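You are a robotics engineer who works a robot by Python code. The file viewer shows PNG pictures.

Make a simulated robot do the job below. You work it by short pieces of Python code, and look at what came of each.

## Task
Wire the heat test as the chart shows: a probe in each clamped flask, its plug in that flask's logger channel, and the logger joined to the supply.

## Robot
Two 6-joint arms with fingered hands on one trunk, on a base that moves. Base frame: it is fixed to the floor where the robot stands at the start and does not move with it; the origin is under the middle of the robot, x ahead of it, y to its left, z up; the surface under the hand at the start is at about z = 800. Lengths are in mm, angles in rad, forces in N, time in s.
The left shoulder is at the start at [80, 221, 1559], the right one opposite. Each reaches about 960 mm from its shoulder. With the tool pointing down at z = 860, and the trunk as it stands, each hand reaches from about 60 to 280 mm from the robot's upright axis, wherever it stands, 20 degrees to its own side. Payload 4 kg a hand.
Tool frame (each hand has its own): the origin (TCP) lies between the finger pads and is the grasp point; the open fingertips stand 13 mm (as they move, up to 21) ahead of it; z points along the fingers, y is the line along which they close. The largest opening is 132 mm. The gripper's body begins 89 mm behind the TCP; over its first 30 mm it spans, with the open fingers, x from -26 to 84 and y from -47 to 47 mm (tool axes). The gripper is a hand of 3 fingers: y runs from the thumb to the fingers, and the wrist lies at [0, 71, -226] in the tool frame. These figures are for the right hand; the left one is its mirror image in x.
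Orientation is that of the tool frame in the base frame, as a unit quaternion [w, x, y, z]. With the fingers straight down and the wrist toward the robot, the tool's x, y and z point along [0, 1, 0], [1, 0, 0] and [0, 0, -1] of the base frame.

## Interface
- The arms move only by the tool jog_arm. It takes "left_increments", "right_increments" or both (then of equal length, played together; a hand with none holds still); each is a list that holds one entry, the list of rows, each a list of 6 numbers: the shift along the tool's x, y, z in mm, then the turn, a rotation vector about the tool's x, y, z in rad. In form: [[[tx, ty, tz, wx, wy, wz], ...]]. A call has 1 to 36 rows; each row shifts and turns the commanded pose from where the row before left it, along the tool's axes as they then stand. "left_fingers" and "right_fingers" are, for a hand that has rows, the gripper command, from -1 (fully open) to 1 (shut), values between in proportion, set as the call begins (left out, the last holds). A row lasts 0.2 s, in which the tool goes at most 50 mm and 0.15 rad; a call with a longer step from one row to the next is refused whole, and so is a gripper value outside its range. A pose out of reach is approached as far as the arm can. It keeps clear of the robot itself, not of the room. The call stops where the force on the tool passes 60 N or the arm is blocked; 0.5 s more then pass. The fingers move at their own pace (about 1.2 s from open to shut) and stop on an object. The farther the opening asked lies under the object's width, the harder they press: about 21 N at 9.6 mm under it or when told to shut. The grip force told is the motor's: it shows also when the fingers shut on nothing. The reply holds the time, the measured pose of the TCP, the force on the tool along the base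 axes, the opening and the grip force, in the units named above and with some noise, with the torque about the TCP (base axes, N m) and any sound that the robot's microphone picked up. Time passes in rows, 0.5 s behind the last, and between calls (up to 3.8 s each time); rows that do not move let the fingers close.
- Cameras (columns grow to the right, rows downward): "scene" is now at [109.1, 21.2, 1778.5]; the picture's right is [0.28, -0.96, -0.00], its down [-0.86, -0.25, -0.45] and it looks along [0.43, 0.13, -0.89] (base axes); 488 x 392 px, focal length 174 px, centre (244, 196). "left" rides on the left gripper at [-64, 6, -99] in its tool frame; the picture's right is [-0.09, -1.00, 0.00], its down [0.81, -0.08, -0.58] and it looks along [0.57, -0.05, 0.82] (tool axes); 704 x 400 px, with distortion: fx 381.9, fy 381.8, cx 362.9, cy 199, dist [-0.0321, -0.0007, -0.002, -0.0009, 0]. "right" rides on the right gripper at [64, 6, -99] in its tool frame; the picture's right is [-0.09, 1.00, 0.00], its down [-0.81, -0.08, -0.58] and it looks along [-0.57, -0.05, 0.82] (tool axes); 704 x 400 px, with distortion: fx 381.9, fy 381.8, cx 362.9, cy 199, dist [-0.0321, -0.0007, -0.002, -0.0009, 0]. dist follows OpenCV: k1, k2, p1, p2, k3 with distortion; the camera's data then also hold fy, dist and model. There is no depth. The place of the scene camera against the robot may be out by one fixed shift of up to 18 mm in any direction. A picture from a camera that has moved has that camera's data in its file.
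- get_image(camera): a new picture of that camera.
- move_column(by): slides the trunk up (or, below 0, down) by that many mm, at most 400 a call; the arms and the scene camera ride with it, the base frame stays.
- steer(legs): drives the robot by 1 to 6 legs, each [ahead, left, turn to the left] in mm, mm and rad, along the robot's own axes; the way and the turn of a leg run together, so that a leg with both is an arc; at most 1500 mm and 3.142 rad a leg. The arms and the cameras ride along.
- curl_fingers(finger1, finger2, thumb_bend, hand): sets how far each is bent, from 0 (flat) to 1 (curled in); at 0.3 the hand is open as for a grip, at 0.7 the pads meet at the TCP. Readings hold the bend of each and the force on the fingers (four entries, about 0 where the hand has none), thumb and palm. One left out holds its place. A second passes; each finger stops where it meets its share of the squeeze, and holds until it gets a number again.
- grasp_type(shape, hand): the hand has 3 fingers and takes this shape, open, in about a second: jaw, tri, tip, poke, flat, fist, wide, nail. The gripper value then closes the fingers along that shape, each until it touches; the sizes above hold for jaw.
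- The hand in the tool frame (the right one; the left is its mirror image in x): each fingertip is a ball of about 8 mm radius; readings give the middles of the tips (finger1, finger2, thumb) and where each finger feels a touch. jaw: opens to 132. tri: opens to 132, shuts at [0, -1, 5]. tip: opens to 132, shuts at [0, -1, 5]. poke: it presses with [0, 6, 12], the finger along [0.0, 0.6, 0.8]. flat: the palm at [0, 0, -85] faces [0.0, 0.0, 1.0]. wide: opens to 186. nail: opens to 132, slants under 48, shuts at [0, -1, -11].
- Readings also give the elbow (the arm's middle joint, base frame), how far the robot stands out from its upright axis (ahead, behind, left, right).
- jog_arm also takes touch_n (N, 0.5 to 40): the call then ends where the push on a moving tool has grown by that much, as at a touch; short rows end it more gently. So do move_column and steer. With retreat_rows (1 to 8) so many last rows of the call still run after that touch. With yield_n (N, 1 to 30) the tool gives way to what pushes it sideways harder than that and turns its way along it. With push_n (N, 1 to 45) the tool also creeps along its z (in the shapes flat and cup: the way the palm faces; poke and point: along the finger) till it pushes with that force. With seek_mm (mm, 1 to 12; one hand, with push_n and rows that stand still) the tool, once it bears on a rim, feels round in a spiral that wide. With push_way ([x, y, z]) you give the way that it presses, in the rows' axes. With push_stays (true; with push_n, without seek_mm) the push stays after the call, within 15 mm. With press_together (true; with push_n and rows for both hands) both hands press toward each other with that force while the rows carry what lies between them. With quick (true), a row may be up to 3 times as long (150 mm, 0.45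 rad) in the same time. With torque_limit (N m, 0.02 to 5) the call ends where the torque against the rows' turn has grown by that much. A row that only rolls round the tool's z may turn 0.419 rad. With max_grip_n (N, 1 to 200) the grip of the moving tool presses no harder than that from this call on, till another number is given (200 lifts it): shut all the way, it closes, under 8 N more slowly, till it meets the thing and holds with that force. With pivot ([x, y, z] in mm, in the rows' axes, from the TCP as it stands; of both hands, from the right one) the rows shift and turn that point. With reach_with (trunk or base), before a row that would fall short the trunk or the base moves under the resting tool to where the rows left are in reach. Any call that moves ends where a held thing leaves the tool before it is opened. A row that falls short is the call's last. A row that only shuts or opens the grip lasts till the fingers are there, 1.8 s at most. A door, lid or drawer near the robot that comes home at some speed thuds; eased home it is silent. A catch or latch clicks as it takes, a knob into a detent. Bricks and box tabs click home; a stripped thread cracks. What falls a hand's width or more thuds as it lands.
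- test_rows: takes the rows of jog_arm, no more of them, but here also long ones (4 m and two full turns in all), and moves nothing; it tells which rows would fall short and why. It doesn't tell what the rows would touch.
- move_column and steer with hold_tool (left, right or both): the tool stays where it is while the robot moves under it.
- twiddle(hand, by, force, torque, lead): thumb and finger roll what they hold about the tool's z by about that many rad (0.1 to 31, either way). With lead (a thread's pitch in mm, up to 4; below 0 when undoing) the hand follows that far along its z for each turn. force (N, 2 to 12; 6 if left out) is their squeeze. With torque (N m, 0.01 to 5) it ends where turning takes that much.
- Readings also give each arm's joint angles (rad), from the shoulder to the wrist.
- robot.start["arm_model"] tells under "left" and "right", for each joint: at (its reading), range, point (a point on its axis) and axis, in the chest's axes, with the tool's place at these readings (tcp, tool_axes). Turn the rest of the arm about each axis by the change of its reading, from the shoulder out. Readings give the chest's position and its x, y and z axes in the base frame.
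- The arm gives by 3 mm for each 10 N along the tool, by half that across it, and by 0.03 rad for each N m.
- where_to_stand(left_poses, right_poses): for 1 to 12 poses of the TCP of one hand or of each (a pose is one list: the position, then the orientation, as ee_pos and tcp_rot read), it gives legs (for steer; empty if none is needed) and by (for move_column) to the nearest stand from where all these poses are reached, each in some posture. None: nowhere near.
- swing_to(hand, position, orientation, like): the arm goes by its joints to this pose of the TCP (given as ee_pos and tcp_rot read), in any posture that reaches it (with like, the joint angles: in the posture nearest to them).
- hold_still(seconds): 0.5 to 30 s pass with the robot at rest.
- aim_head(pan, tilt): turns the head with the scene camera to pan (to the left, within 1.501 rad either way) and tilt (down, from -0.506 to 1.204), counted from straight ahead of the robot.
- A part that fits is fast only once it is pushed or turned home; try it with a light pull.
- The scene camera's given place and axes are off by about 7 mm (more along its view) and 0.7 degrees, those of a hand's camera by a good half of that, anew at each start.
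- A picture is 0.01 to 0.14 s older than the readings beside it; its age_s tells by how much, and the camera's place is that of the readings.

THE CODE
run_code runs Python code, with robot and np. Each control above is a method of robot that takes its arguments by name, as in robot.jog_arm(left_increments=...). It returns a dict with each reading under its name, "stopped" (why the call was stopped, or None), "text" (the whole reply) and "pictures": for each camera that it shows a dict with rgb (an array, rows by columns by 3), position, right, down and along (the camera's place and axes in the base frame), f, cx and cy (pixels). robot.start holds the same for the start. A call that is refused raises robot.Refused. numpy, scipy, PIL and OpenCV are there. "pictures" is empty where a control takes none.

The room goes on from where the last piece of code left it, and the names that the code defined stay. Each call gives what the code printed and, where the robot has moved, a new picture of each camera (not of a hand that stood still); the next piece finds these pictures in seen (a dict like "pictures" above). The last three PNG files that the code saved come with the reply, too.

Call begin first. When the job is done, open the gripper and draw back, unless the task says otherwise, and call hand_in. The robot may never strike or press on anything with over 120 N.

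Request:
begin()

```text
The code runs in /workdir/runs/start0.
time_s: 0.0
left_ee_pos: [727.5, 221.6, 1028.1]
left_tcp_rot: [0.175, 0.686, 0.685, 0.174]
left_ft_force: [-1.0, 0.5, -0.1]
left_moment: [-0.02, 0.0, 0.02]
left_finger_gap: 131.8
left_gripper_force: 0.1
left_shape: jaw
left_bend: [0.3, 0.3, 0.3]
left_finger forces: [0.0, 0.0, 0.0, 0.1, 0.0, 0.1]
left_fingertips: [[-12.1, 73.8, 5.1], [11.9, 73.8, 4.4], [-0.1, -75.2, 3.3]]
left_joint angles: [0.0, 0.639, 0.0, 0.991, 0.0, -1.826, 0.0]
left_elbow: [333.0, 220.8, 1280.8]
right_ee_pos: [662.1, -189.2, 1022.3]
right_tcp_rot: [-0.001, 0.707, 0.707, 0.0]
right_ft_force: [-0.2, -0.7, -0.5]
right_moment: [0.01, -0.02, 0.0]
right_finger_gap: 131.6
right_gripper_force: 0.0
right_shape: jaw
right_bend: [0.3, 0.3, 0.3]
right_finger forces: [0.0, 0.0, 0.0, 0.0, 0.1, 0.0]
right_fingertips: [[11.7, 74.2, 5.4], [-11.7, 74.5, 4.4], [-0.2, -74.6, 4.3]]
right_joint angles: [-0.047, 0.948, 0.0, 0.379, 0.033, -2.021, 0.051]
right_elbow: [405.9, -208.0, 1371.6]
trunk travel left (down, up): [-811.0, 29.0]
robot x, y, heading: [-2.6, 4.1, -0.0]
stands out: [807.0, 290.0, 293.0, 296.0]
chest position: [4.9, 0.6, 1558.9]
chest axes: [[1.0, 0.0, -0.0039], [0.0, 1.0, -0.0001], [0.0039, 0.0001, 1.0]]
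head pan, tilt: [0.284, 1.098]
at 0 s; pictures: scene, right, left
```

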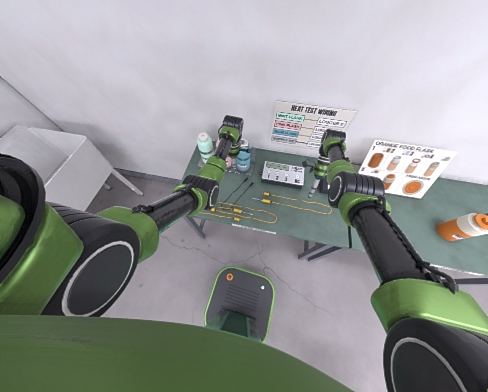

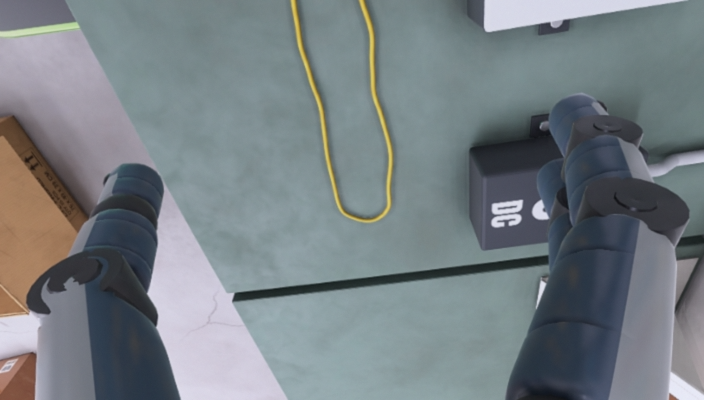

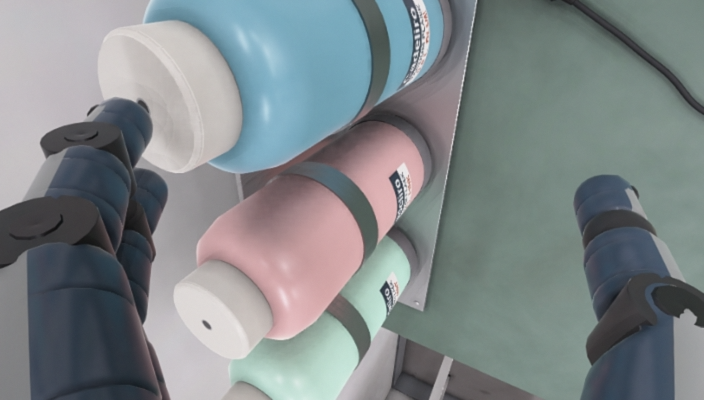

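```python
import numpy as np, cv2
from PIL import Image
print(robot.start.keys())
for k,p in robot.start['pictures'].items():
    print(k,{a:(b if a!='rgb' else b.shape) for a,b in p.items()})
print(robot.start['arm_model'])
im=robot.start['pictures']['scene']['rgb']
Image.fromarray(im[85:255,170:488]).resize((318*4,170*4),Image.LANCZOS).save('a.png')
print([m for m in dir(robot) if not m.startswith('_')])
```

```text
dict_keys(['stopped', 'text', 'time_s', 'left_ee_pos', 'left_tcp_rot', 'left_ft_force', 'left_moment', 'left_finger_gap', 'left_gripper_force', 'left_shape', 'left_bend', 'left_finger forces', 'left_fingertips', 'left_joint angles', 'left_elbow', 'right_ee_pos', 'right_tcp_rot', 'right_ft_force', 'right_moment', 'right_finger_gap', 'right_gripper_force', 'right_shape', 'right_bend', 'right_finger forces', 'right_fingertips', 'right_joint angles', 'right_elbow', 'trunk travel left (down, up)', 'robot x, y, heading', 'stands out', 'chest position', 'chest axes', 'head pan, tilt', 'pictures', 'arm_model'])
scene {'position': array([ 109.1,   21.2, 1778.5]), 'right': array([ 0.2802, -0.9599, -0.001 ]), 'down': array([-0.856 , -0.2494, -0.4529]), 'along': array([ 0.4345,  0.1278, -0.8916]), 'f': 173.6, 'cx': 244.0, 'cy': 196.0, 'age_s': 0.048, 'rgb': (392, 488, 3)}
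right {'position': array([ 668.7, -124.8, 1121.7]), 'right': array([ 0.9958, -0.092 , -0.0018]), 'down': array([-0.0743, -0.8155,  0.5741]), 'along': array([-0.0543, -0.5715, -0.8188]), 'f': 381.9, 'cx': 362.9, 'cy': 199.0, 'fy': 381.8, 'dist': array([-0.0321, -0.0007, -0.002 , -0.0009,  0.    ]), 'model': 'radial', 'age_s': 0.033, 'rgb': (400, 704, 3)}
left {'position': array([ 687.1,  157.2, 1118.5]), 'right': array([-0.874 , -0.092 , -0.4773]), 'down': array([-0.3415,  0.8149,  0.4682]), 'along': array([ 0.3459,  0.5723, -0.7436]), 'f': 381.9, 'cx': 362.9, 'cy': 199.0, 'fy': 381.8, 'dist': array([-0.0321, -0.0007, -0.002 , -0.0009,  0.    ]), 'model': 'radial', 'age_s': 0.02, 'rgb': (400, 704, 3)}
{'left': {'at': [0.0, 0.63914, 0.0, 0.99047, 0.0, -1.82509, -0.00017], 'range': [[-1.8675, 1.8675], [-1.15192, 2.16421], [0.0, 0.0], [0.03491, 2.56563], [-2.86234, 2.86234], [-2.00713, 2.00713], [-3.00197, 3.00197]], 'point': [[73.5, 220.7, 104.1], [73.9, 220.7, 0.5], [141.4, 220.7, -89.6], [329.2, 220.7, -276.9], [440.8, 220.7, -307.9], [672.9, 220.7, -293.3], [659.6, 220.7, -362.0]], 'axis': [[-0.0039, -0.0001, 1.0], [0.0, -1.0, -0.0001], [0.0, 0.0, 0.0], [0.0, -1.0, -0.0001], [-0.998, 0.0001, -0.0628], [0.0, -1.0, -0.0002], [0.1903, -0.0002, 0.9817]], 'slides': [False, False, False, False, False, False, False], 'tcp': [720.5, 220.7, -524.9], 'tool_axes': [[0.0001, 1.0, 0.0001], [0.8744, -0.0002, 0.4852], [0.4852, 0.0001, -0.8744]]}, 'right': {'at': [-0.04747, 0.94719, 0.0, 0.37909, 0.03368, -2.02144, 0.05096], 'range': [[-1.8675, 1.8675], [-1.15192, 2.16421], [0.0, 0.0], [0.03491, 2.56563], [-2.86234, 2.86234], [-2.00713, 2.00713], [-3.00197, 3.00197]], 'point': [[73.5, -221.0, 104.0], [73.9, -221.0, 0.4], [165.4, -216.7, -64.9], [400.9, -205.5, -186.5], [498.0, -200.9, -249.4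], [723.6, -190.2, -304.9], [678.9, -190.2, -358.8]], 'axis': [[0.0039, 0.0001, -1.0], [0.0474, -0.9989, 0.0001], [0.0, 0.0, 0.0], [0.0474, -0.9989, 0.0001], [0.9701, 0.046, -0.2384], [0.0394, -0.9987, -0.0326], [-0.6382, 0.0, -0.7699]], 'slides': [False, False, False, False, False, False, False], 'tcp': [654.3, -190.2, -530.9], 'tool_axes': [[-0.0001, 1.0, 0.0], [1.0, 0.0001, 0.006], [0.006, 0.0, -1.0]]}}
['Refused', 'start']
at 0 s; pictures: a.png
```

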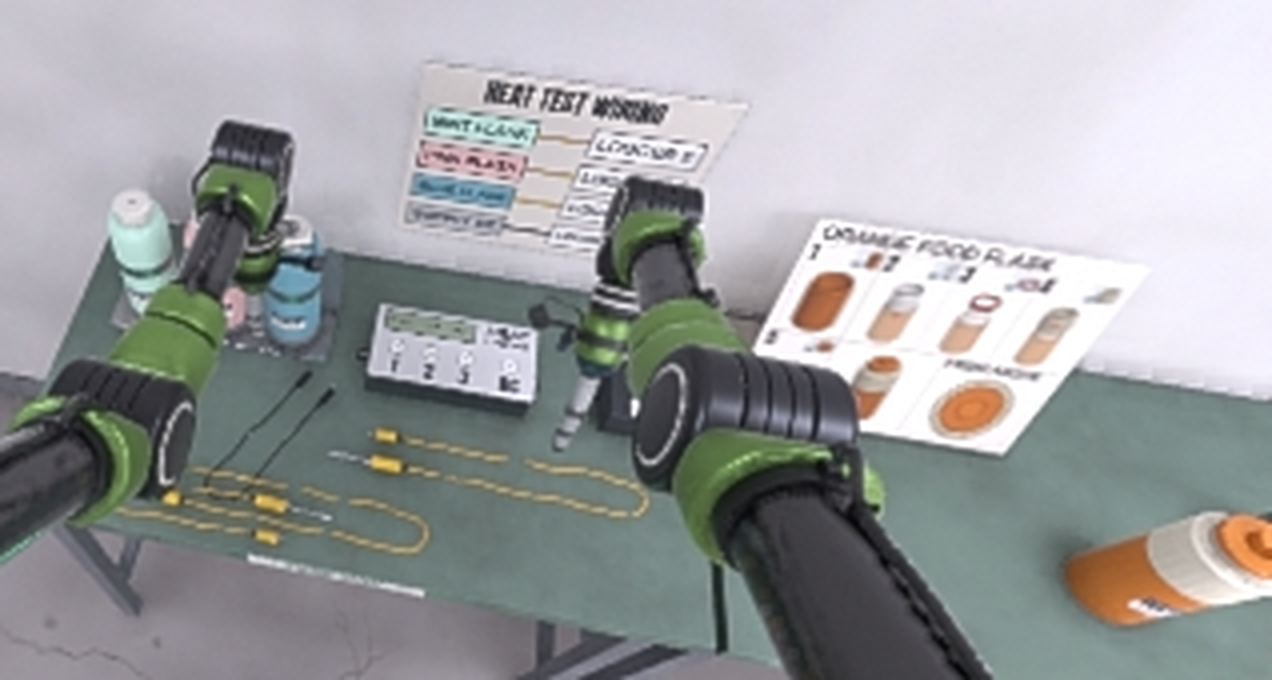

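```python
from scipy.spatial.transform import Rotation as Rot, Slerp
import pickle
S={'last':robot.start}
def q2R(q): return Rot.from_quat([q[1],q[2],q[3],q[0]]).as_matrix()
def R2q(R):
    q=Rot.from_matrix(R).as_quat(); return [float(q[3]),float(q[0]),float(q[1]),float(q[2])]
def upd(r):
    if 'left_ee_pos' in r or 'right_ee_pos' in r:
        d=dict(S['last']); d.update(r); S['last']=d
    return r
def pose(h):
    r=S['last']; return np.array(r[h+'_ee_pos'],float), q2R(r[h+'_tcp_rot'])
def rows_between(p0,R0,p1,R1,step=40,astep=0.13,nmin=1):
    rv=Rot.from_matrix(R0.T@R1).as_rotvec()
    n=max(nmin,int(np.ceil(np.linalg.norm(p1-p0)/step)),int(np.ceil(np.linalg.norm(rv)/astep)))
    rows=[];R=R0.copy()
    for i in range(n):
        d=R.T@((p1-p0)/n); rows.append([float(x) for x in list(d)+list(rv/n)])
        R=R@Rot.from_rotvec(rv/n).as_matrix()
    return rows
def brief(r,h=None):
    for hh in ([h] if h else ['left','right']):
        if hh+'_ee_pos' in r:
            print(hh,'pos',r[hh+'_ee_pos'],'q',r[hh+'_tcp_rot'],'F',r[hh+'_ft_force'],'M',r[hh+'_moment'],'gap',r[hh+'_finger_gap'],'gf',r[hh+'_gripper_force'])
    if r.get('stopped'): print('STOPPED',r['stopped'])
def ray(pic,u,v):
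    f=pic['f'];fy=pic.get('fy',f)
    K=np.array([[f,0,pic['cx']],[0,fy,pic['cy']],[0,0,1.]])
    if 'dist' in pic:
        x,y=cv2.undistortPoints(np.array([[[u,v]]],float),K,np.array(pic['dist'],float))[0,0]
    else: x,y=(u-pic['cx'])/f,(v-pic['cy'])/fy
    d=np.array(pic['along'])+x*np.array(pic['right'])+y*np.array(pic['down'])
    return np.array(pic['position'],float),d/np.linalg.norm(d)
def onz(pic,u,v,z):
    o,d=ray(pic,u,v); return o+d*(z-o[2])/d[2]
def proj(pic,P):
    P=np.atleast_2d(np.array(P,float))-pic['position']
    c=np.stack([P@pic['right'],P@pic['down'],P@pic['along']],1)
    f=pic['f'];fy=pic.get('fy',f)
    K=np.array([[f,0,pic['cx']],[0,fy,pic['cy']],[0,0,1.]])
    uv,_=cv2.projectPoints(c,np.zeros(3),np.zeros(3),K,np.array(pic.get('dist',np.zeros(5)),float))
    return uv[:,0,:].squeeze()
def tri(obs):
    A=np.zeros((3,3));b=np.zeros(3);rs=[]
    for pic,u,v in obs:
        o,d=ray(pic,u,v);M=np.eye(3)-np.outer(d,d);A+=M;b+=M@o;rs.append((o,M))
    P=np.linalg.solve(A,b)
    return P.round(1),[round(float(np.linalg.norm(M@(P-o))),1) for o,M in rs]
def crop(pic,x0,y0,x1,y1,s,name,grid=0):
    im=pic['rgb'][y0:y1,x0:x1]
    im=cv2.resize(im,None,fx=s,fy=s,interpolation=cv2.INTER_CUBIC).copy()
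    if grid:
        for x in range((x0//grid+1)*grid,x1,grid):
            X=int((x-x0+.5)*s); cv2.line(im,(X,0),(X,8),(255,0,0),1); cv2.putText(im,str(x),(X-12,20),0,0.4,(255,0,0),1)
        for y in range((y0//grid+1)*grid,y1,grid):
            Y=int((y-y0+.5)*s); cv2.line(im,(0,Y),(8,Y),(255,0,0),1); cv2.putText(im,str(y),(10,Y+4),0,0.4,(255,0,0),1)
    Image.fromarray(im).save(name)
np.set_printoptions(precision=3,suppress=True)
sc=robot.start['pictures']['scene']
def z4(x,y): return 170+x/4-0.5+0.125,85+y/4-0.5+0.125
for n,(x,y),z in [('probeA handle',(388,464),805),('plugA',(385,435),805),('tipA',(330,454),805),('probeB',(271,503),805),('plugB',(266,537),805),('plug/probeC',(172,498),805),('blk1',(305,378),805),('blk2',(327,395),805),('ch1',(397,348),840),('ch3',(467,360),840),('dc',(510,366),840),('table edge',(335,577),800),('table edge2',(700,650),800),('blue base',(290,340),800),('mint base',(150,310),800),('chart bl',(400,226),850)]:
    print(n,onz(sc,*z4(x,y),z))
```

```text
probeA handle [591.88   16.949 805.   ]
plugA [640.199  32.879 805.   ]
tipA [583.416 107.81  805.   ]
probeB [478.905 171.857 805.   ]
plugB [425.329 162.923 805.   ]
plug/probeC [444.735 318.225 805.   ]
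blk1 [707.193 183.922 805.   ]
blk2 [685.755 140.416 805.   ]
ch1 [783.2    49.842 840.   ]
ch3 [791.91  -63.885 840.   ]
dc [ 799.8   -132.296  840.   ]
table edge [396.947  49.964 800.   ]
table edge2 [ 438.101 -457.805  800.   ]
blue base [776.9  230.58 800.  ]
mint base [769.566 484.685 800.   ]
chart bl [1034.941  101.754  850.   ]
at 0 s; pictures: none, as the robot has not moved
```

```python
RD=np.array([[0,1,0],[1,0,0],[0,0,-1.]]).T
def Rx(a): return Rot.from_rotvec([a,0,0]).as_matrix()
def Ry(a): return Rot.from_rotvec([0,a,0]).as_matrix()
def Rz(a): return Rot.from_rotvec([0,0,a]).as_matrix()
D=np.radians
CAM={}
for h in ['left','right']:
    p,R=pose(h);c=robot.start['pictures'][h]
    CAM[h]=(R.T@(c['position']-p),R.T@np.stack([c['right'],c['down'],c['along']],1))
    print(CAM[h])
def test(h,p,R,p0=None,R0=None):
    if p0 is None: p0,R0=pose(h)
    rows=rows_between(p0,R0,np.array(p,float),R,step=80,astep=0.25)
    r=robot.test_rows(**{h+'_increments':[rows]})
    return r['text']
def goto(h,p,R=None,step=40,astep=0.13,quiet=False,**kw):
    p0,R0=pose(h)
    if R is None: R=R0
    rows=rows_between(p0,R0,np.array(p,float),R,step,astep)
    for i in range(0,len(rows),36):
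        r=upd(robot.jog_arm(**{h+'_increments':[rows[i:i+36]]},**kw))
        if r['stopped']: break
    if not quiet: brief(r,h)
    return r
R1=Rz(D(90))@RD   # camera looks toward +x
print(R1, R1@CAM['right'][1][:,2])
print(test('right',[680,-80,1050],R1))
print(test('right',[680,-80,1050],Ry(D(-20))@R1))
print(test('right',[680,-80,1050],Rz(D(50))@Ry(D(-30))@RD))
```

```text
(array([-64.562,   7.806, -98.603]), array([[-0.093,  0.814,  0.574],
       [-0.996, -0.077, -0.052],
       [ 0.001, -0.576,  0.817]]))
(array([ 64.541,   6.459, -99.318]), array([[-0.092, -0.815, -0.573],
       [ 0.996, -0.075, -0.053],
       [ 0.   , -0.575,  0.818]]))
[[-1.  0.  0.]
 [ 0.  1.  0.]
 [ 0.  0. -1.]] [ 0.573 -0.053 -0.818]
every row is in reach
right fingertips at the last pose, as now bent (base frame): [[664.0, -7.0, 1047.0], [688.0, -7.0, 1047.0], [676.0, -156.0, 1048.0]]
right hand would fall short: row 1, 2, 3, 4 (row 1: joint 5 at its end (1 is at the shoulder); short by 8.0 mm and 0.122 rad; another posture of the arm reaches the last pose; with reach_with the robot looks for a place from which the rows are in reach)
right fingertips at the last pose, as now bent (base frame): [[667.0, -7.0, 1043.0], [689.0, -7.0, 1052.0], [678.0, -156.0, 1049.0]]
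right hand would fall short: row 1, 2, 3, 4, 5 (row 1: joint 5 at its end (1 is at the shoulder); short by 20.0 mm and 0.175 rad; another posture of the arm reaches the last pose; with reach_with the robot looks for a place from which the rows are in reach)
right fingertips at the last pose, as now bent (base frame): [[710.0, -22.0, 1085.0], [728.0, -38.0, 1085.0], [636.0, -129.0, 1011.0]]
at 0 s; pictures: scene
```

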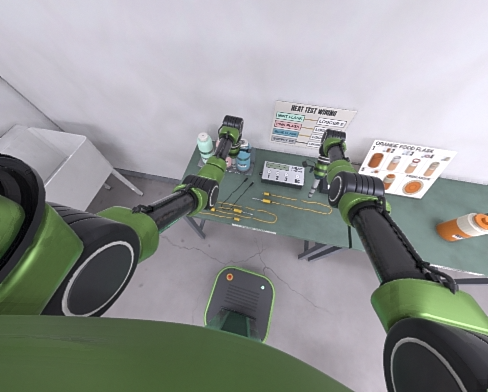

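```python
from scipy.optimize import least_squares
AM=robot.start['arm_model']
IDX=[0,1,3,4,5,6]
def fk_c(h,q,full=False):
    m=AM[h];R=np.eye(3);t=np.zeros(3);pts=[]
    for i in range(7):
        pt=np.array(m['point'][i]);pts.append(R@pt+t)
        if i==2: continue
        a=np.array(m['axis'][i]);a=a/np.linalg.norm(a)
        th=q[i]-m['at'][i];K=np.array([[0,-a[2],a[1]],[a[2],0,-a[0]],[-a[1],a[0],0]])
        Ri=np.eye(3)+np.sin(th)*K+(1-np.cos(th))*K@K
        t=R@(pt-Ri@pt)+t;R=R@Ri
    out=(R@np.array(m['tcp'])+t,R@np.array(m['tool_axes']).T)
    return out+(pts,) if full else out
def chest():
    r=S['last'];return np.array(r['chest position'],float),np.array(r['chest axes']).T
def fk(h,q,ch=None):
    c,C=ch or chest();p,R=fk_c(h,q);return c+C@p,C@R
def ik(h,p,R,q0=None,ch=None,margin=0.0):
    c,C=ch or chest();pc=C.T@(np.array(p,float)-c);Rc=C.T@R
    if q0 is None:q0=S['last'][h+' joint angles'] if h+' joint angles' in S['last'] else S['last'][h+'_joint angles']
    rg=np.array(AM[h]['range'])[IDX];lo=rg[:,0]+margin;hi=rg[:,1]-margin
    def full(x):
        q=np.zeros(7);q[IDX]=x;return q
    def f(x):
        pp,RR=fk_c(h,full(x));E=RR.T@Rc
        return np.r_[pp-pc,100*(RR-Rc).ravel()]
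    x0=np.clip(np.array(q0)[IDX],lo+1e-3,hi-1e-3)
    s=least_squares(f,x0,bounds=(lo,hi),max_nfev=60)
    return full(s.x),float(np.linalg.norm(s.fun))
def ikall(h,p,R,ch=None):
    out=[]
    for r4 in [-2,-0.7,0.7,2]:
        for w in [-1.2,1.2]:
            for r6 in [-1.7,1.7]:
                q,e=ik(h,p,R,[0,0.6,0,1.0,r4,w,r6],ch)
                if e<2 and not any(np.abs(q-o).max()<0.05 for o in out): out.append(q)
    return out
for h in ['left','right']:
    print(fk(h,S['last'][h+'_joint angles']),pose(h))
for yaw in [0,45,90,135,180,-45,-90,-135]:
    for p in [[600,0,810],[790,0,880],[450,150,810]]:
        print(yaw,p,[q.round(2).tolist() for q in ikall('right',p,Rz(D(yaw))@RD)])
```

```text
(array([ 723.2  ,  221.263, 1031.242]), array([[-0.   ,  0.877,  0.481],
       [ 1.   , -0.   ,  0.   ],
       [ 0.   ,  0.481, -0.877]])) (array([ 727.5,  221.6, 1028.1]), array([[ 0.002,  0.878,  0.478],
       [ 1.   , -0.001, -0.002],
       [-0.001,  0.478, -0.878]]))
(array([ 657.651, -190.065, 1025.881]), array([[ 0.   ,  1.   ,  0.003],
       [ 1.   , -0.   , -0.001],
       [-0.001,  0.003, -1.   ]])) (array([ 662.1, -189.2, 1022.3]), array([[ 0.   ,  1.   , -0.001],
       [ 1.   ,  0.   ,  0.001],
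       [ 0.001, -0.001, -1.   ]]))
0 [600, 0, 810] []
0 [790, 0, 880] []
0 [450, 150, 810] []
45 [600, 0, 810] []
45 [790, 0, 880] []
45 [450, 150, 810] []
90 [600, 0, 810] []
90 [790, 0, 880] []
90 [450, 150, 810] []
135 [600, 0, 810] []
135 [790, 0, 880] []
135 [450, 150, 810] []
180 [600, 0, 810] []
180 [790, 0, 880] []
180 [450, 150, 810] [[-0.89, 0.46, 0.0, 0.59, -0.83, -0.75, -1.71], [-0.89, 0.46, 0.0, 0.59, 2.32, 0.75, 1.43]]
-45 [600, 0, 810] []
-45 [790, 0, 880] []
-45 [450, 150, 810] []
-90 [600, 0, 810] []
-90 [790, 0, 880] []
-90 [450, 150, 810] [[-0.68, 0.46, 0.0, 0.59, -2.32, 0.75, -1.43], [-0.68, 0.46, 0.0, 0.59, 0.83, -0.75, 1.71]]
-135 [600, 0, 810] []
-135 [790, 0, 880] []
-135 [450, 150, 810] []
at 0 s; pictures: none, as the robot has not moved
```

```python
import time
def ik1(h,p,R,ch):
    for q0 in ([0,0.6,0,1.0,0,-1.0,0],[0,0.6,0,1.0,0.8,-1.0,1.7],[0,0.6,0,1.0,-0.8,-1.0,-1.7]):
        q,e=ik(h,p,R,q0,ch)
        if e<2: return q
    return None
t=time.time()
for dz in [-150,-300]:
  ch=(np.array([5,0,1559+dz]),np.eye(3))
  for yaw in [0,45,90,135,180,-135,-90,-45]:
    s=''
    for p in [[600,0,810],[790,-50,880],[450,150,810],[780,230,1080]]:
        q=ik1('right',p,Rz(D(yaw))@RD,ch)
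        s+=' '+(str(q[IDX].round(1).tolist()) if q is not None else '---')
    print(dz,yaw,s)
print(time.time()-t)
```

```text
-150 0  --- --- [-0.7, 0.6, 0.8, 0.5, -2.0, 0.8] ---
-150 45  --- --- --- ---
-150 90  [-0.5, 0.7, 0.6, -0.6, -1.7, -1.0] --- [-0.9, 0.6, 0.8, -0.5, -2.0, -0.8] ---
-150 135  [-0.5, 0.5, 1.0, -0.7, -1.4, -1.7] --- [-0.9, 0.4, 1.1, -0.7, -1.6, -1.4] ---
-150 180  [-0.5, 0.3, 1.3, -0.3, -1.0, -2.6] --- [-0.9, 0.3, 1.4, -0.6, -1.2, -2.2] ---
-150 -135  [-0.3, 0.3, 1.3, 0.3, -1.0, 2.6] --- --- ---
-150 -90  [-0.3, 0.5, 1.1, 0.7, -1.3, 1.8] --- [-0.7, 0.3, 1.4, 0.6, -1.2, 2.2] ---
-150 -45  [-0.3, 0.7, 0.7, 0.6, -1.7, 1.0] --- [-0.7, 0.4, 1.1, 0.7, -1.6, 1.5] ---
-300 0  --- --- --- ---
-300 45  --- --- --- ---
-300 90  --- --- --- ---
-300 135  [-0.5, 0.5, 1.4, -0.7, -1.7, -2.0] [-0.3, 1.1, 0.5, -0.6, -1.3, -2.0] [-0.9, 0.5, 1.5, -0.8, -2.0, -1.7] ---
-300 180  [-0.5, 0.4, 1.6, -0.3, -1.4, -2.7] [-0.3, 0.9, 0.9, -0.2, -1.1, -2.9] [-0.9, 0.3, 1.7, -0.5, -1.6, -2.4] ---
-300 -135  [-0.3, 0.4, 1.6, 0.3, -1.4, 2.7] [-0.2, 1.0, 0.8, 0.4, -1.2, 2.5] --- ---
-300 -90  [-0.3, 0.5, 1.5, 0.7, -1.7, 2.0] --- [-0.7, 0.3, 1.7, 0.5, -1.6, 2.4] ---
-300 -45  --- --- [-0.7, 0.5, 1.5, 0.8, -2.0, 1.7] ---
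9.621946334838867
at 0 s; pictures: none, as the robot has not moved
```

```python
def cam2tool(h,cpos,target,roll):
    cpos=np.array(cpos,float);a=np.array(target,float)-cpos;a/=np.linalg.norm(a)
    r=np.cross(a,[0,0,1.]) if abs(a[2])<0.999 else np.array([0,-1.,0])
    r/=np.linalg.norm(r);d=np.cross(a,r)
    Rc=np.stack([r,d,a],1)@Rz(roll)
    R=Rc@CAM[h][1].T
    u,_,vt=np.linalg.svd(R);R=u@vt
    return cpos-R@CAM[h][0],R
def jq(h): return np.array(S['last'][h+'_joint angles'])
for roll in range(0,360,45):
    p,R=cam2tool('right',[680,-100,1150],[1040,-60,950],D(roll))
    q=ik1('right',p,R,chest())
    print(roll,p,R[:,2],None if q is None else q.round(2))
```

```text
0 [ 785.046  -87.858 1096.248] [0.988 0.11  0.108] [-0.08  0.41  0.    0.82  1.96 -0.8  -0.65]
45 [ 784.965  -90.892 1095.497] [ 0.952 -0.304 -0.04 ] [-0.29  0.44  0.    0.73 -0.01  0.73  2.06]
90 [ 783.82   -92.547 1093.105] [ 0.775 -0.493 -0.396] [-0.44  0.55  0.    0.72  0.98  0.91  1.81]
135 [ 782.281  -91.855 1090.473] [ 0.561 -0.347 -0.752] [-0.43  0.66  0.    0.81 -1.43 -1.14 -1.36]
180 [ 781.25   -89.22  1089.143] [ 0.435  0.049 -0.899] [-0.31  0.72  0.    0.92 -0.8  -1.36 -1.24]
225 [ 781.33   -86.187 1089.895] [ 0.472  0.462 -0.751] [-0.14  0.7   0.    0.99 -0.18 -1.47 -0.98]
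270 [ 782.475  -84.531 1092.287] [ 0.648  0.651 -0.395] [ 0.    0.6   0.    1.    0.44 -1.37 -0.7 ]
315 [ 784.014  -85.223 1094.918] [ 0.862  0.505 -0.039] [ 0.04  0.48  0.    0.93  1.1  -1.11 -0.54]
at 0 s; pictures: none, as the robot has not moved
```

```python
def swing(h,p,R,like=None):
    kw={} if like is None else {'like':[float(x) for x in like]}
    r=upd(robot.swing_to(hand=h,position=[float(x) for x in p],orientation=R2q(R),**kw));brief(r,h);print(r[h+'_joint angles']);return r
PICS={}
def snap(cam,name=None):
    r=robot.get_image(camera=cam);upd(r);p=r['pictures'][cam]
    if name: PICS[name]=p
    return p
p,R=cam2tool('right',[660,-100,1150],[1040,-70,930],D(180))
q=ik1('right',p,R,chest());print(q)
r=swing('right',p,R,q)
c=snap('right','chart')
Image.fromarray(cv2.resize(c['rgb'][::-1,::-1],None,fx=2,fy=2,interpolation=cv2.INTER_CUBIC)).save('a.png')
```

```text
[-0.319  0.667  0.     1.017 -0.8   -1.435 -1.253]
right pos [760.4, -91.9, 1086.7] q [0.215, -0.081, 0.973, -0.002] F [-0.2, 0.5, -0.2] M [0.0, 0.0, -0.03] gap 131.6 gf 0.1
[-0.323, 0.646, 0.0, 1.061, -0.803, -1.454, -1.262]
at 3 s; pictures: scene, right, a.png
```

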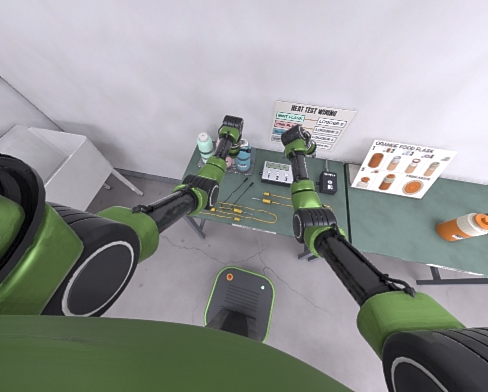

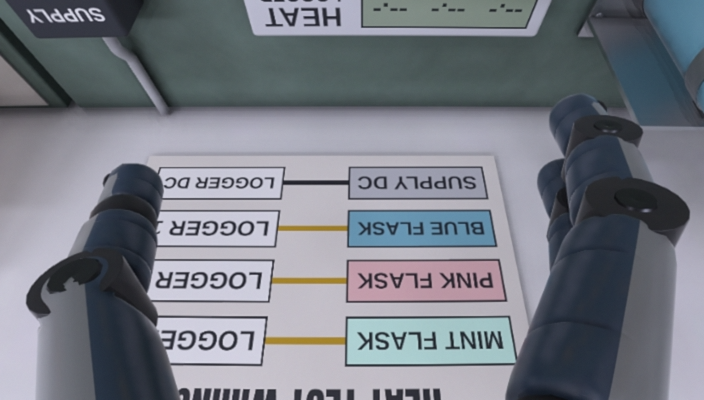

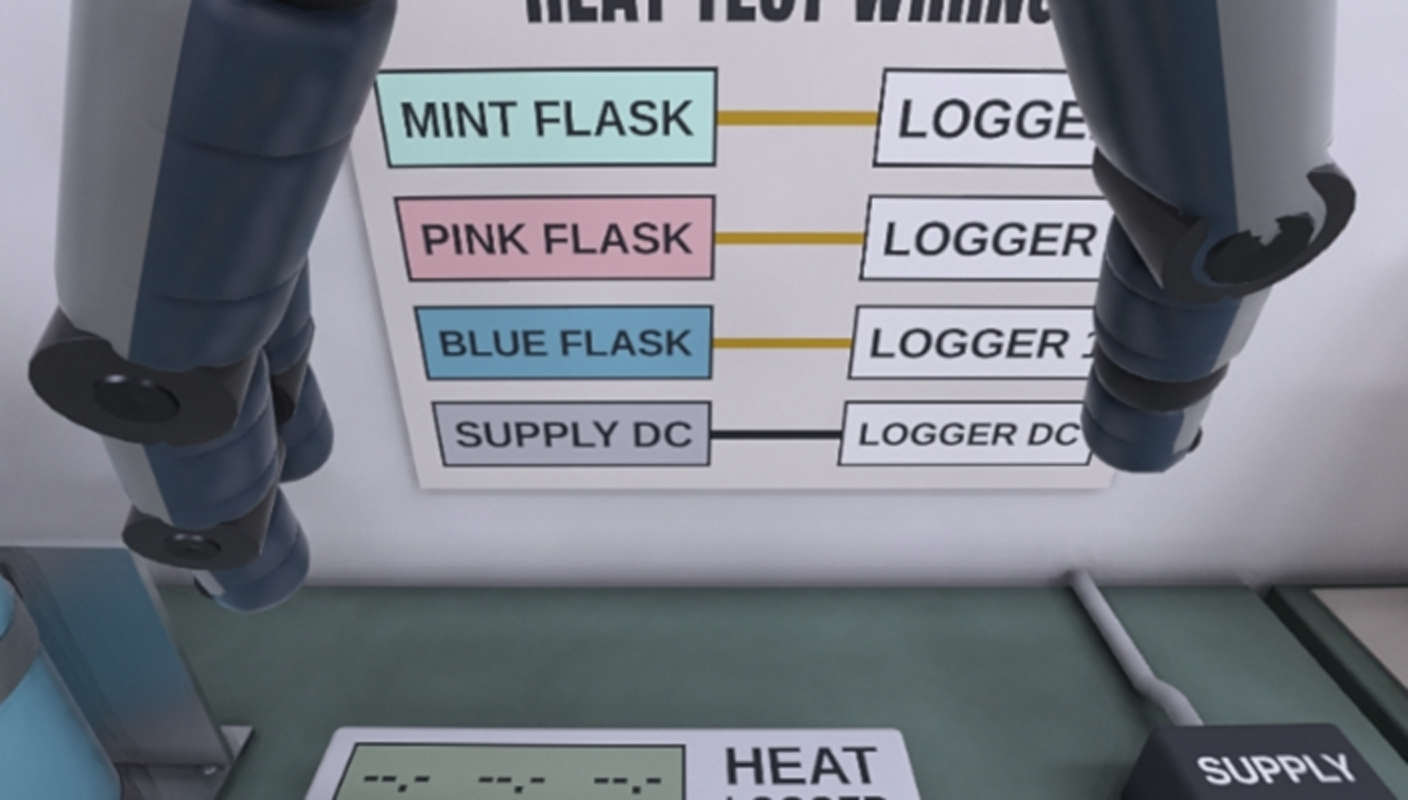

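```python
p,R=cam2tool('right',[660,-170,1150],[1040,-150,950],D(180))
r=goto('right',p,R)
c=snap('right','chart2')
Image.fromarray(cv2.resize(c['rgb'][::-1,::-1],None,fx=2,fy=2,interpolation=cv2.INTER_CUBIC)).save('a.png')
```

```text
right pos [762.1, -166.9, 1091.3] q [0.235, -0.074, 0.969, -0.003] F [0.2, 0.6, 0.3] M [0.0, 0.05, -0.01] gap 131.6 gf 0.0
at 4 s; pictures: scene, right, a.png
```

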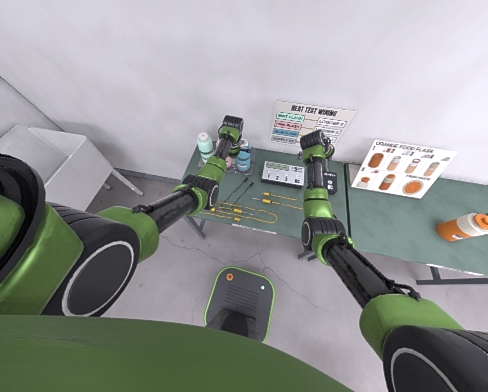

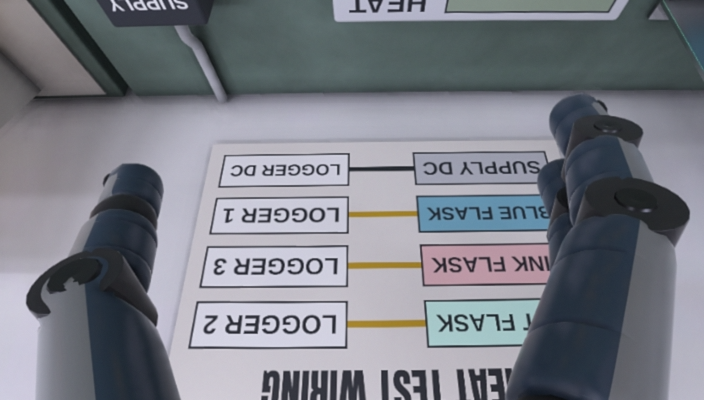

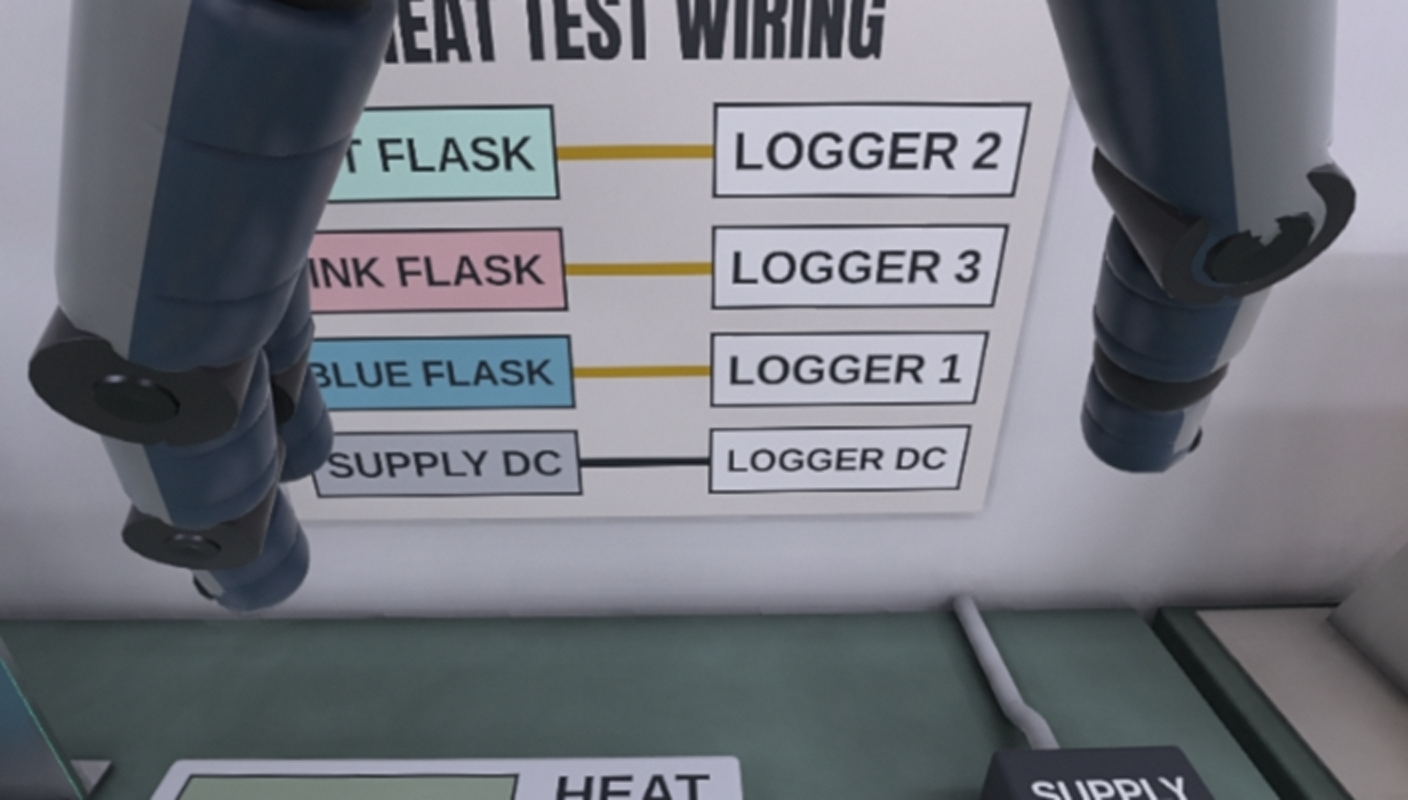

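```python
def show(c,name='a.png',flip=True,s=2):
    im=c['rgb'][::-1,::-1] if flip else c['rgb']
    Image.fromarray(cv2.resize(im,None,fx=s,fy=s,interpolation=cv2.INTER_CUBIC)).save(name)
for cp in ([620,-100,1080],[600,-100,1080]):
  for roll in (150,180,210):
    p,R=cam2tool('right',cp,[780,-100,840],D(roll))
    q,e=ik('right',p,R);print(cp,roll,p,q.round(2),round(e,1))
```

```text
[620, -100, 1080] 150 [ 683.031 -102.434  979.539] [-0.41  0.83  0.    0.38 -1.01 -1.34 -1.41] 0.0
[620, -100, 1080] 180 [ 682.385 -100.467  979.108] [-0.3   0.96  0.    0.21 -0.68 -1.4  -1.17] 1.2
[620, -100, 1080] 210 [682.642 -98.376 979.28 ] [-0.19  0.86  0.    0.44 -0.32 -1.56 -1.01] 0.0
[600, -100, 1080] 150 [ 668.507 -102.434  983.19 ] [-0.42  0.65  0.    0.71 -1.01 -1.42 -1.5 ] 0.0
[600, -100, 1080] 180 [ 667.885 -100.467  982.724] [-0.32  0.71  0.    0.7  -0.69 -1.57 -1.28] 0.0
[600, -100, 1080] 210 [668.133 -98.376 982.91 ] [-0.2   0.68  0.    0.79 -0.33 -1.68 -1.04] 0.0
at 4 s; pictures: none, as the robot has not moved
```

```python
p,R=cam2tool('right',[605,-170,1080],[780,-150,840],D(180))
r=goto('right',p,R)
c=snap('right','log1');show(c,'a.png',False)
p,R=cam2tool('right',[605,-20,1080],[780,-40,840],D(180))
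r=goto('right',p,R)
c=snap('right','log2');show(c,'b.png',False)
```

```text
right pos [671.1, -161.4, 982.9] q [0.01, -0.099, 0.995, -0.001] F [-0.5, -0.6, -0.4] M [-0.02, 0.0, 0.01] gap 131.6 gf 0.0
right pos [674.2, -50.4, 980.4] q [0.009, -0.011, 1.0, -0.001] F [0.8, 0.2, 0.5] M [-0.01, 0.0, -0.01] gap 131.6 gf 0.0
at 7 s; pictures: scene, right, a.png, b.png
```

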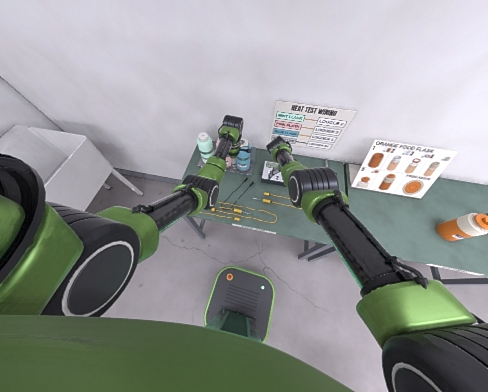

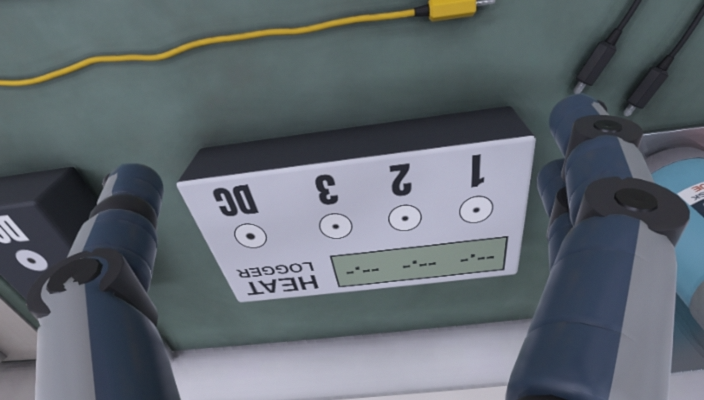

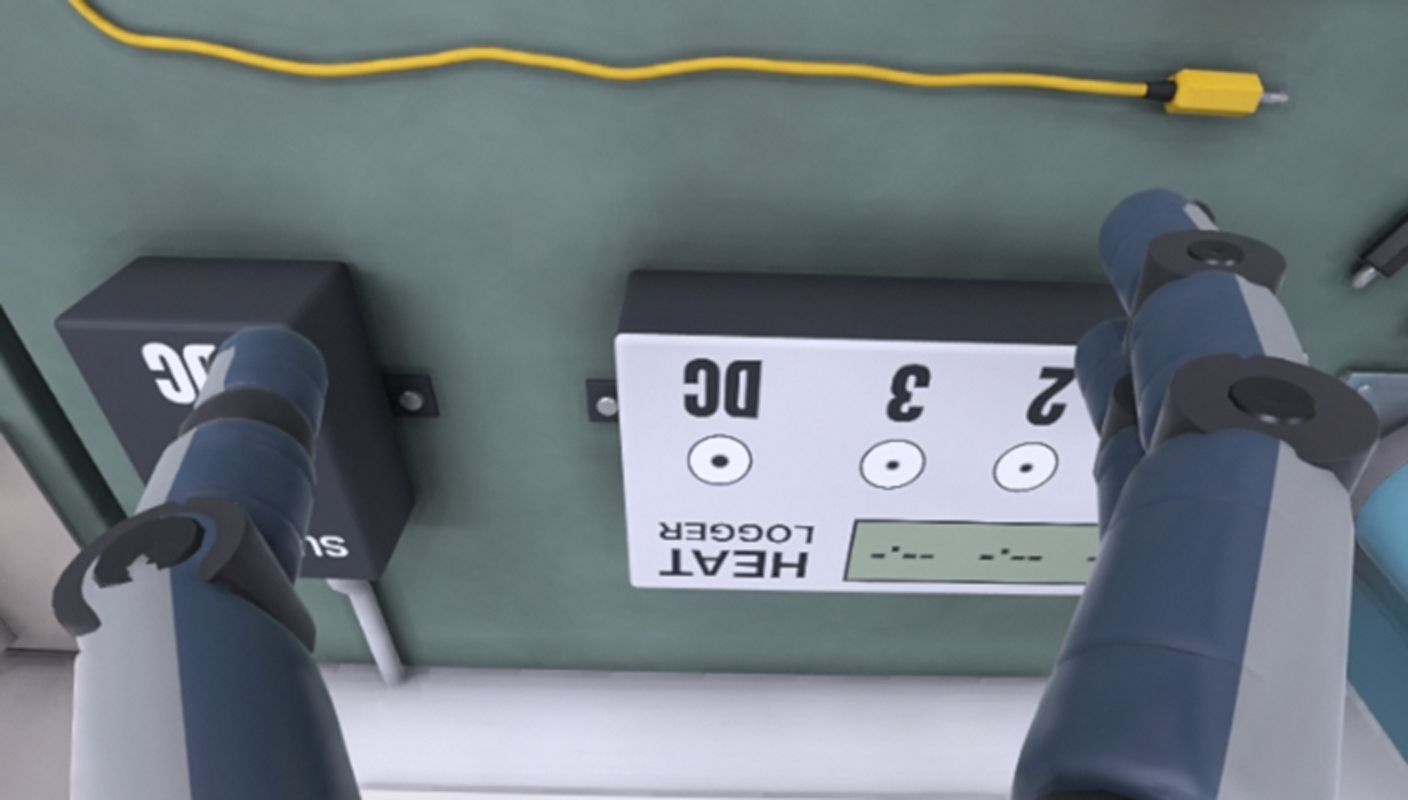

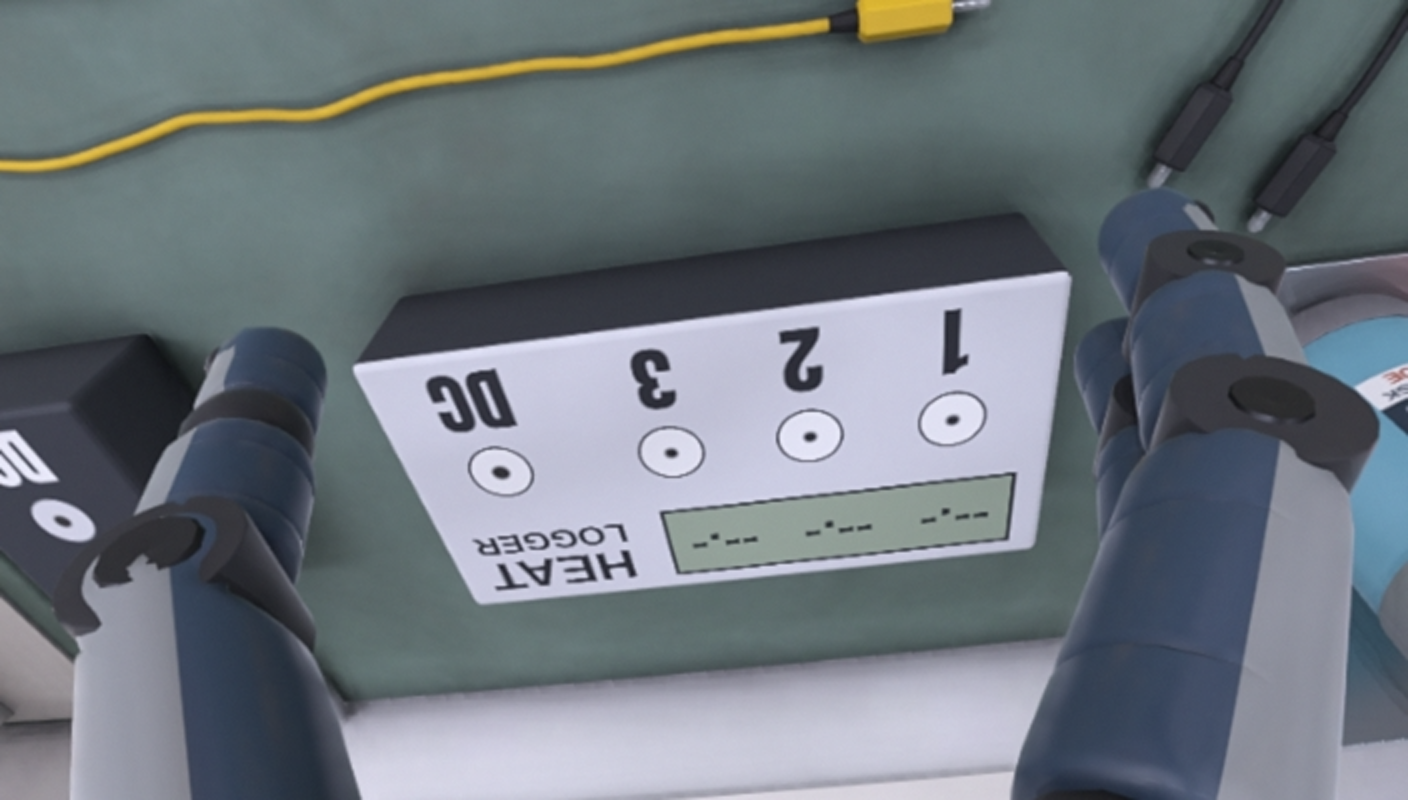

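```python
def blob(pic,u,v,r=5,dark=True):
    g=pic['rgb'].astype(float).mean(2)
    for _ in range(3):
        u0,v0=int(round(u)),int(round(v));w=g[v0-r:v0+r+1,u0-r:u0+r+1]
        if not dark: w=-w
        t=(np.percentile(w,70)+w.min())/2
        m=np.clip(t-w,0,None);yy,xx=np.mgrid[-r:r+1,-r:r+1]
        u,v=u0+(m*xx).sum()/m.sum(),v0+(m*yy).sum()/m.sum()
    return float(u),float(v)
a,b=PICS['log1'],PICS['log2']
for n,p1,p2 in [('DC',(360,230),(250,236)),('3',(446,232),(335,226)),('2',(512,234),(405,218))]:
    print(n,tri([(a,*blob(a,*p1)),(b,*blob(b,*p2))]))
print(tri([(a,643,48.5),(b,494,1)]))
for cp,tg in (([450,50,1050],[560,100,800]),([400,100,1080],[500,150,800])):
  for roll in (150,180,210,240):
    p,R=cam2tool('right',cp,tg,D(roll))
    q,e=ik('right',p,R);print(cp,roll,p,q.round(2),round(e,1))
```

```text
DC (array([ 809.3, -151. ,  845.3]), [0.9, 0.9])
3 (array([804.4, -80.3, 844.5]), [0.9, 0.9])
2 (array([800.7, -24.5, 843.8]), [0.9, 0.9])
(array([656.5,  40.7, 796.5]), [0.8, 0.8])
[450, 50, 1050] 150 [495.283  67.91  941.834] [-0.86  0.9   0.    0.03 -0.97 -1.4  -1.35] 25.3
[450, 50, 1050] 180 [493.832  69.41  941.495] [-0.73  0.95  0.    0.03 -0.64 -1.48 -1.2 ] 21.5
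[450, 50, 1050] 210 [493.221  71.43  941.63 ] [-0.6   0.96  0.    0.03 -0.3  -1.53 -1.04] 24.0
[450, 50, 1050] 240 [493.613  73.428 942.202] [-0.46  0.94  0.    0.03  0.04 -1.56 -0.89] 32.5
[400, 100, 1080] 150 [437.685 116.121 968.684] [-0.99  0.94  0.    0.03 -0.89 -1.53 -1.41] 28.6
[400, 100, 1080] 180 [436.16  117.557 968.396] [-0.86  0.98  0.    0.03 -0.58 -1.62 -1.21] 25.4
[400, 100, 1080] 210 [435.482 119.557 968.511] [-0.73  0.99  0.    0.03 -0.25 -1.68 -1.01] 30.1
[400, 100, 1080] 240 [435.833 121.584 968.998] [-0.6   0.96  0.    0.03  0.08 -1.71 -0.81] 42.0
at 7 s; pictures: none, as the robot has not moved
```

```python
for cp,tg in (([560,330,1220],[790,350,950]),([450,250,1200],[520,250,800])):
  for roll in range(0,360,45):
    p,R=cam2tool('left',cp,tg,D(roll))
    q=ik1('left',p,R,chest());print(cp,roll,p,None if q is None else q.round(2))
```

```text
[560, 330, 1220] 0 [ 639.355  334.977 1132.652] [ 0.46 -0.01  0.    1.73  1.23 -1.16  0.37]
[560, 330, 1220] 45 [ 637.695  332.807 1131.077] [ 0.54  0.23  0.    1.6   0.93 -1.78 -0.07]
[560, 330, 1220] 90 [ 635.292  332.886 1129.036] None
[560, 330, 1220] 135 [ 633.554  335.167 1127.724] None
[560, 330, 1220] 180 [ 633.499  338.315 1127.911] [ 0.08  0.48  0.    1.52 -0.71 -1.77 -1.86]
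[560, 330, 1220] 225 [ 635.159  340.485 1129.486] [-0.05  0.29  0.    1.65 -0.99 -1.28 -2.25]
[560, 330, 1220] 270 [ 637.562  340.406 1131.527] [-0.05  0.04  0.    1.77  2.08  0.63  0.5 ]
[560, 330, 1220] 315 [ 639.3    338.125 1132.838] [ 0.18 -0.11  0.    1.8   1.06 -0.31  1.07]
[450, 250, 1200] 0 [ 473.942  248.084 1084.351] [ 0.39 -0.31  0.    2.17  0.9  -1.52  0.91]
[450, 250, 1200] 45 [ 471.555  246.066 1083.933] None
[450, 250, 1200] 90 [ 468.461  246.352 1083.391] None
[450, 250, 1200] 135 [ 466.473  248.776 1083.044] None
[450, 250, 1200] 180 [ 466.756  251.916 1083.093] None
[450, 250, 1200] 225 [ 469.143  253.934 1083.511] [-0.26  0.1   0.    1.84 -0.91 -1.71 -2.58]
[450, 250, 1200] 270 [ 472.236  253.648 1084.052] None
[450, 250, 1200] 315 [ 474.224  251.224 1084.4  ] [-0.03 -0.41  0.    2.23  0.21 -0.82  1.99]
at 7 s; pictures: none, as the robot has not moved
```

```python
p,R=pose('left')
r=goto('left',p+[-40,0,70],Ry(D(-12))@R)
r=goto('left',[620,260,1150],Ry(D(-18))@R)
p,R=cam2tool('left',[560,330,1220],[790,350,950],D(190))
q=ik1('left',p,R,chest());print(q)
swing('left',p,R,q)
c=snap('left','fl1');show(c,'a.png',False)
```

```text
left pos [687.5, 221.3, 1098.3] q [0.245, 0.663, 0.663, 0.245] F [0.1, 0.3, -0.3] M [0.03, 0.08, -0.01] gap 131.8 gf 0.0
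left pos [628.2, 255.0, 1142.6] q [0.279, 0.65, 0.65, 0.278] F [-0.3, -0.3, 0.2] M [-0.01, 0.03, -0.01] gap 131.8 gf 0.0
[ 0.046  0.451  0.     1.544 -0.792 -1.676 -1.955]
left pos [632.8, 339.7, 1129.0] q [-0.057, 0.995, -0.071, 0.042] F [-0.2, -0.5, -0.1] M [-0.01, 0.02, 0.01] gap 131.8 gf 0.1
[0.045, 0.438, 0.0, 1.574, -0.791, -1.686, -1.963]
at 13 s; pictures: scene, left, a.png
```

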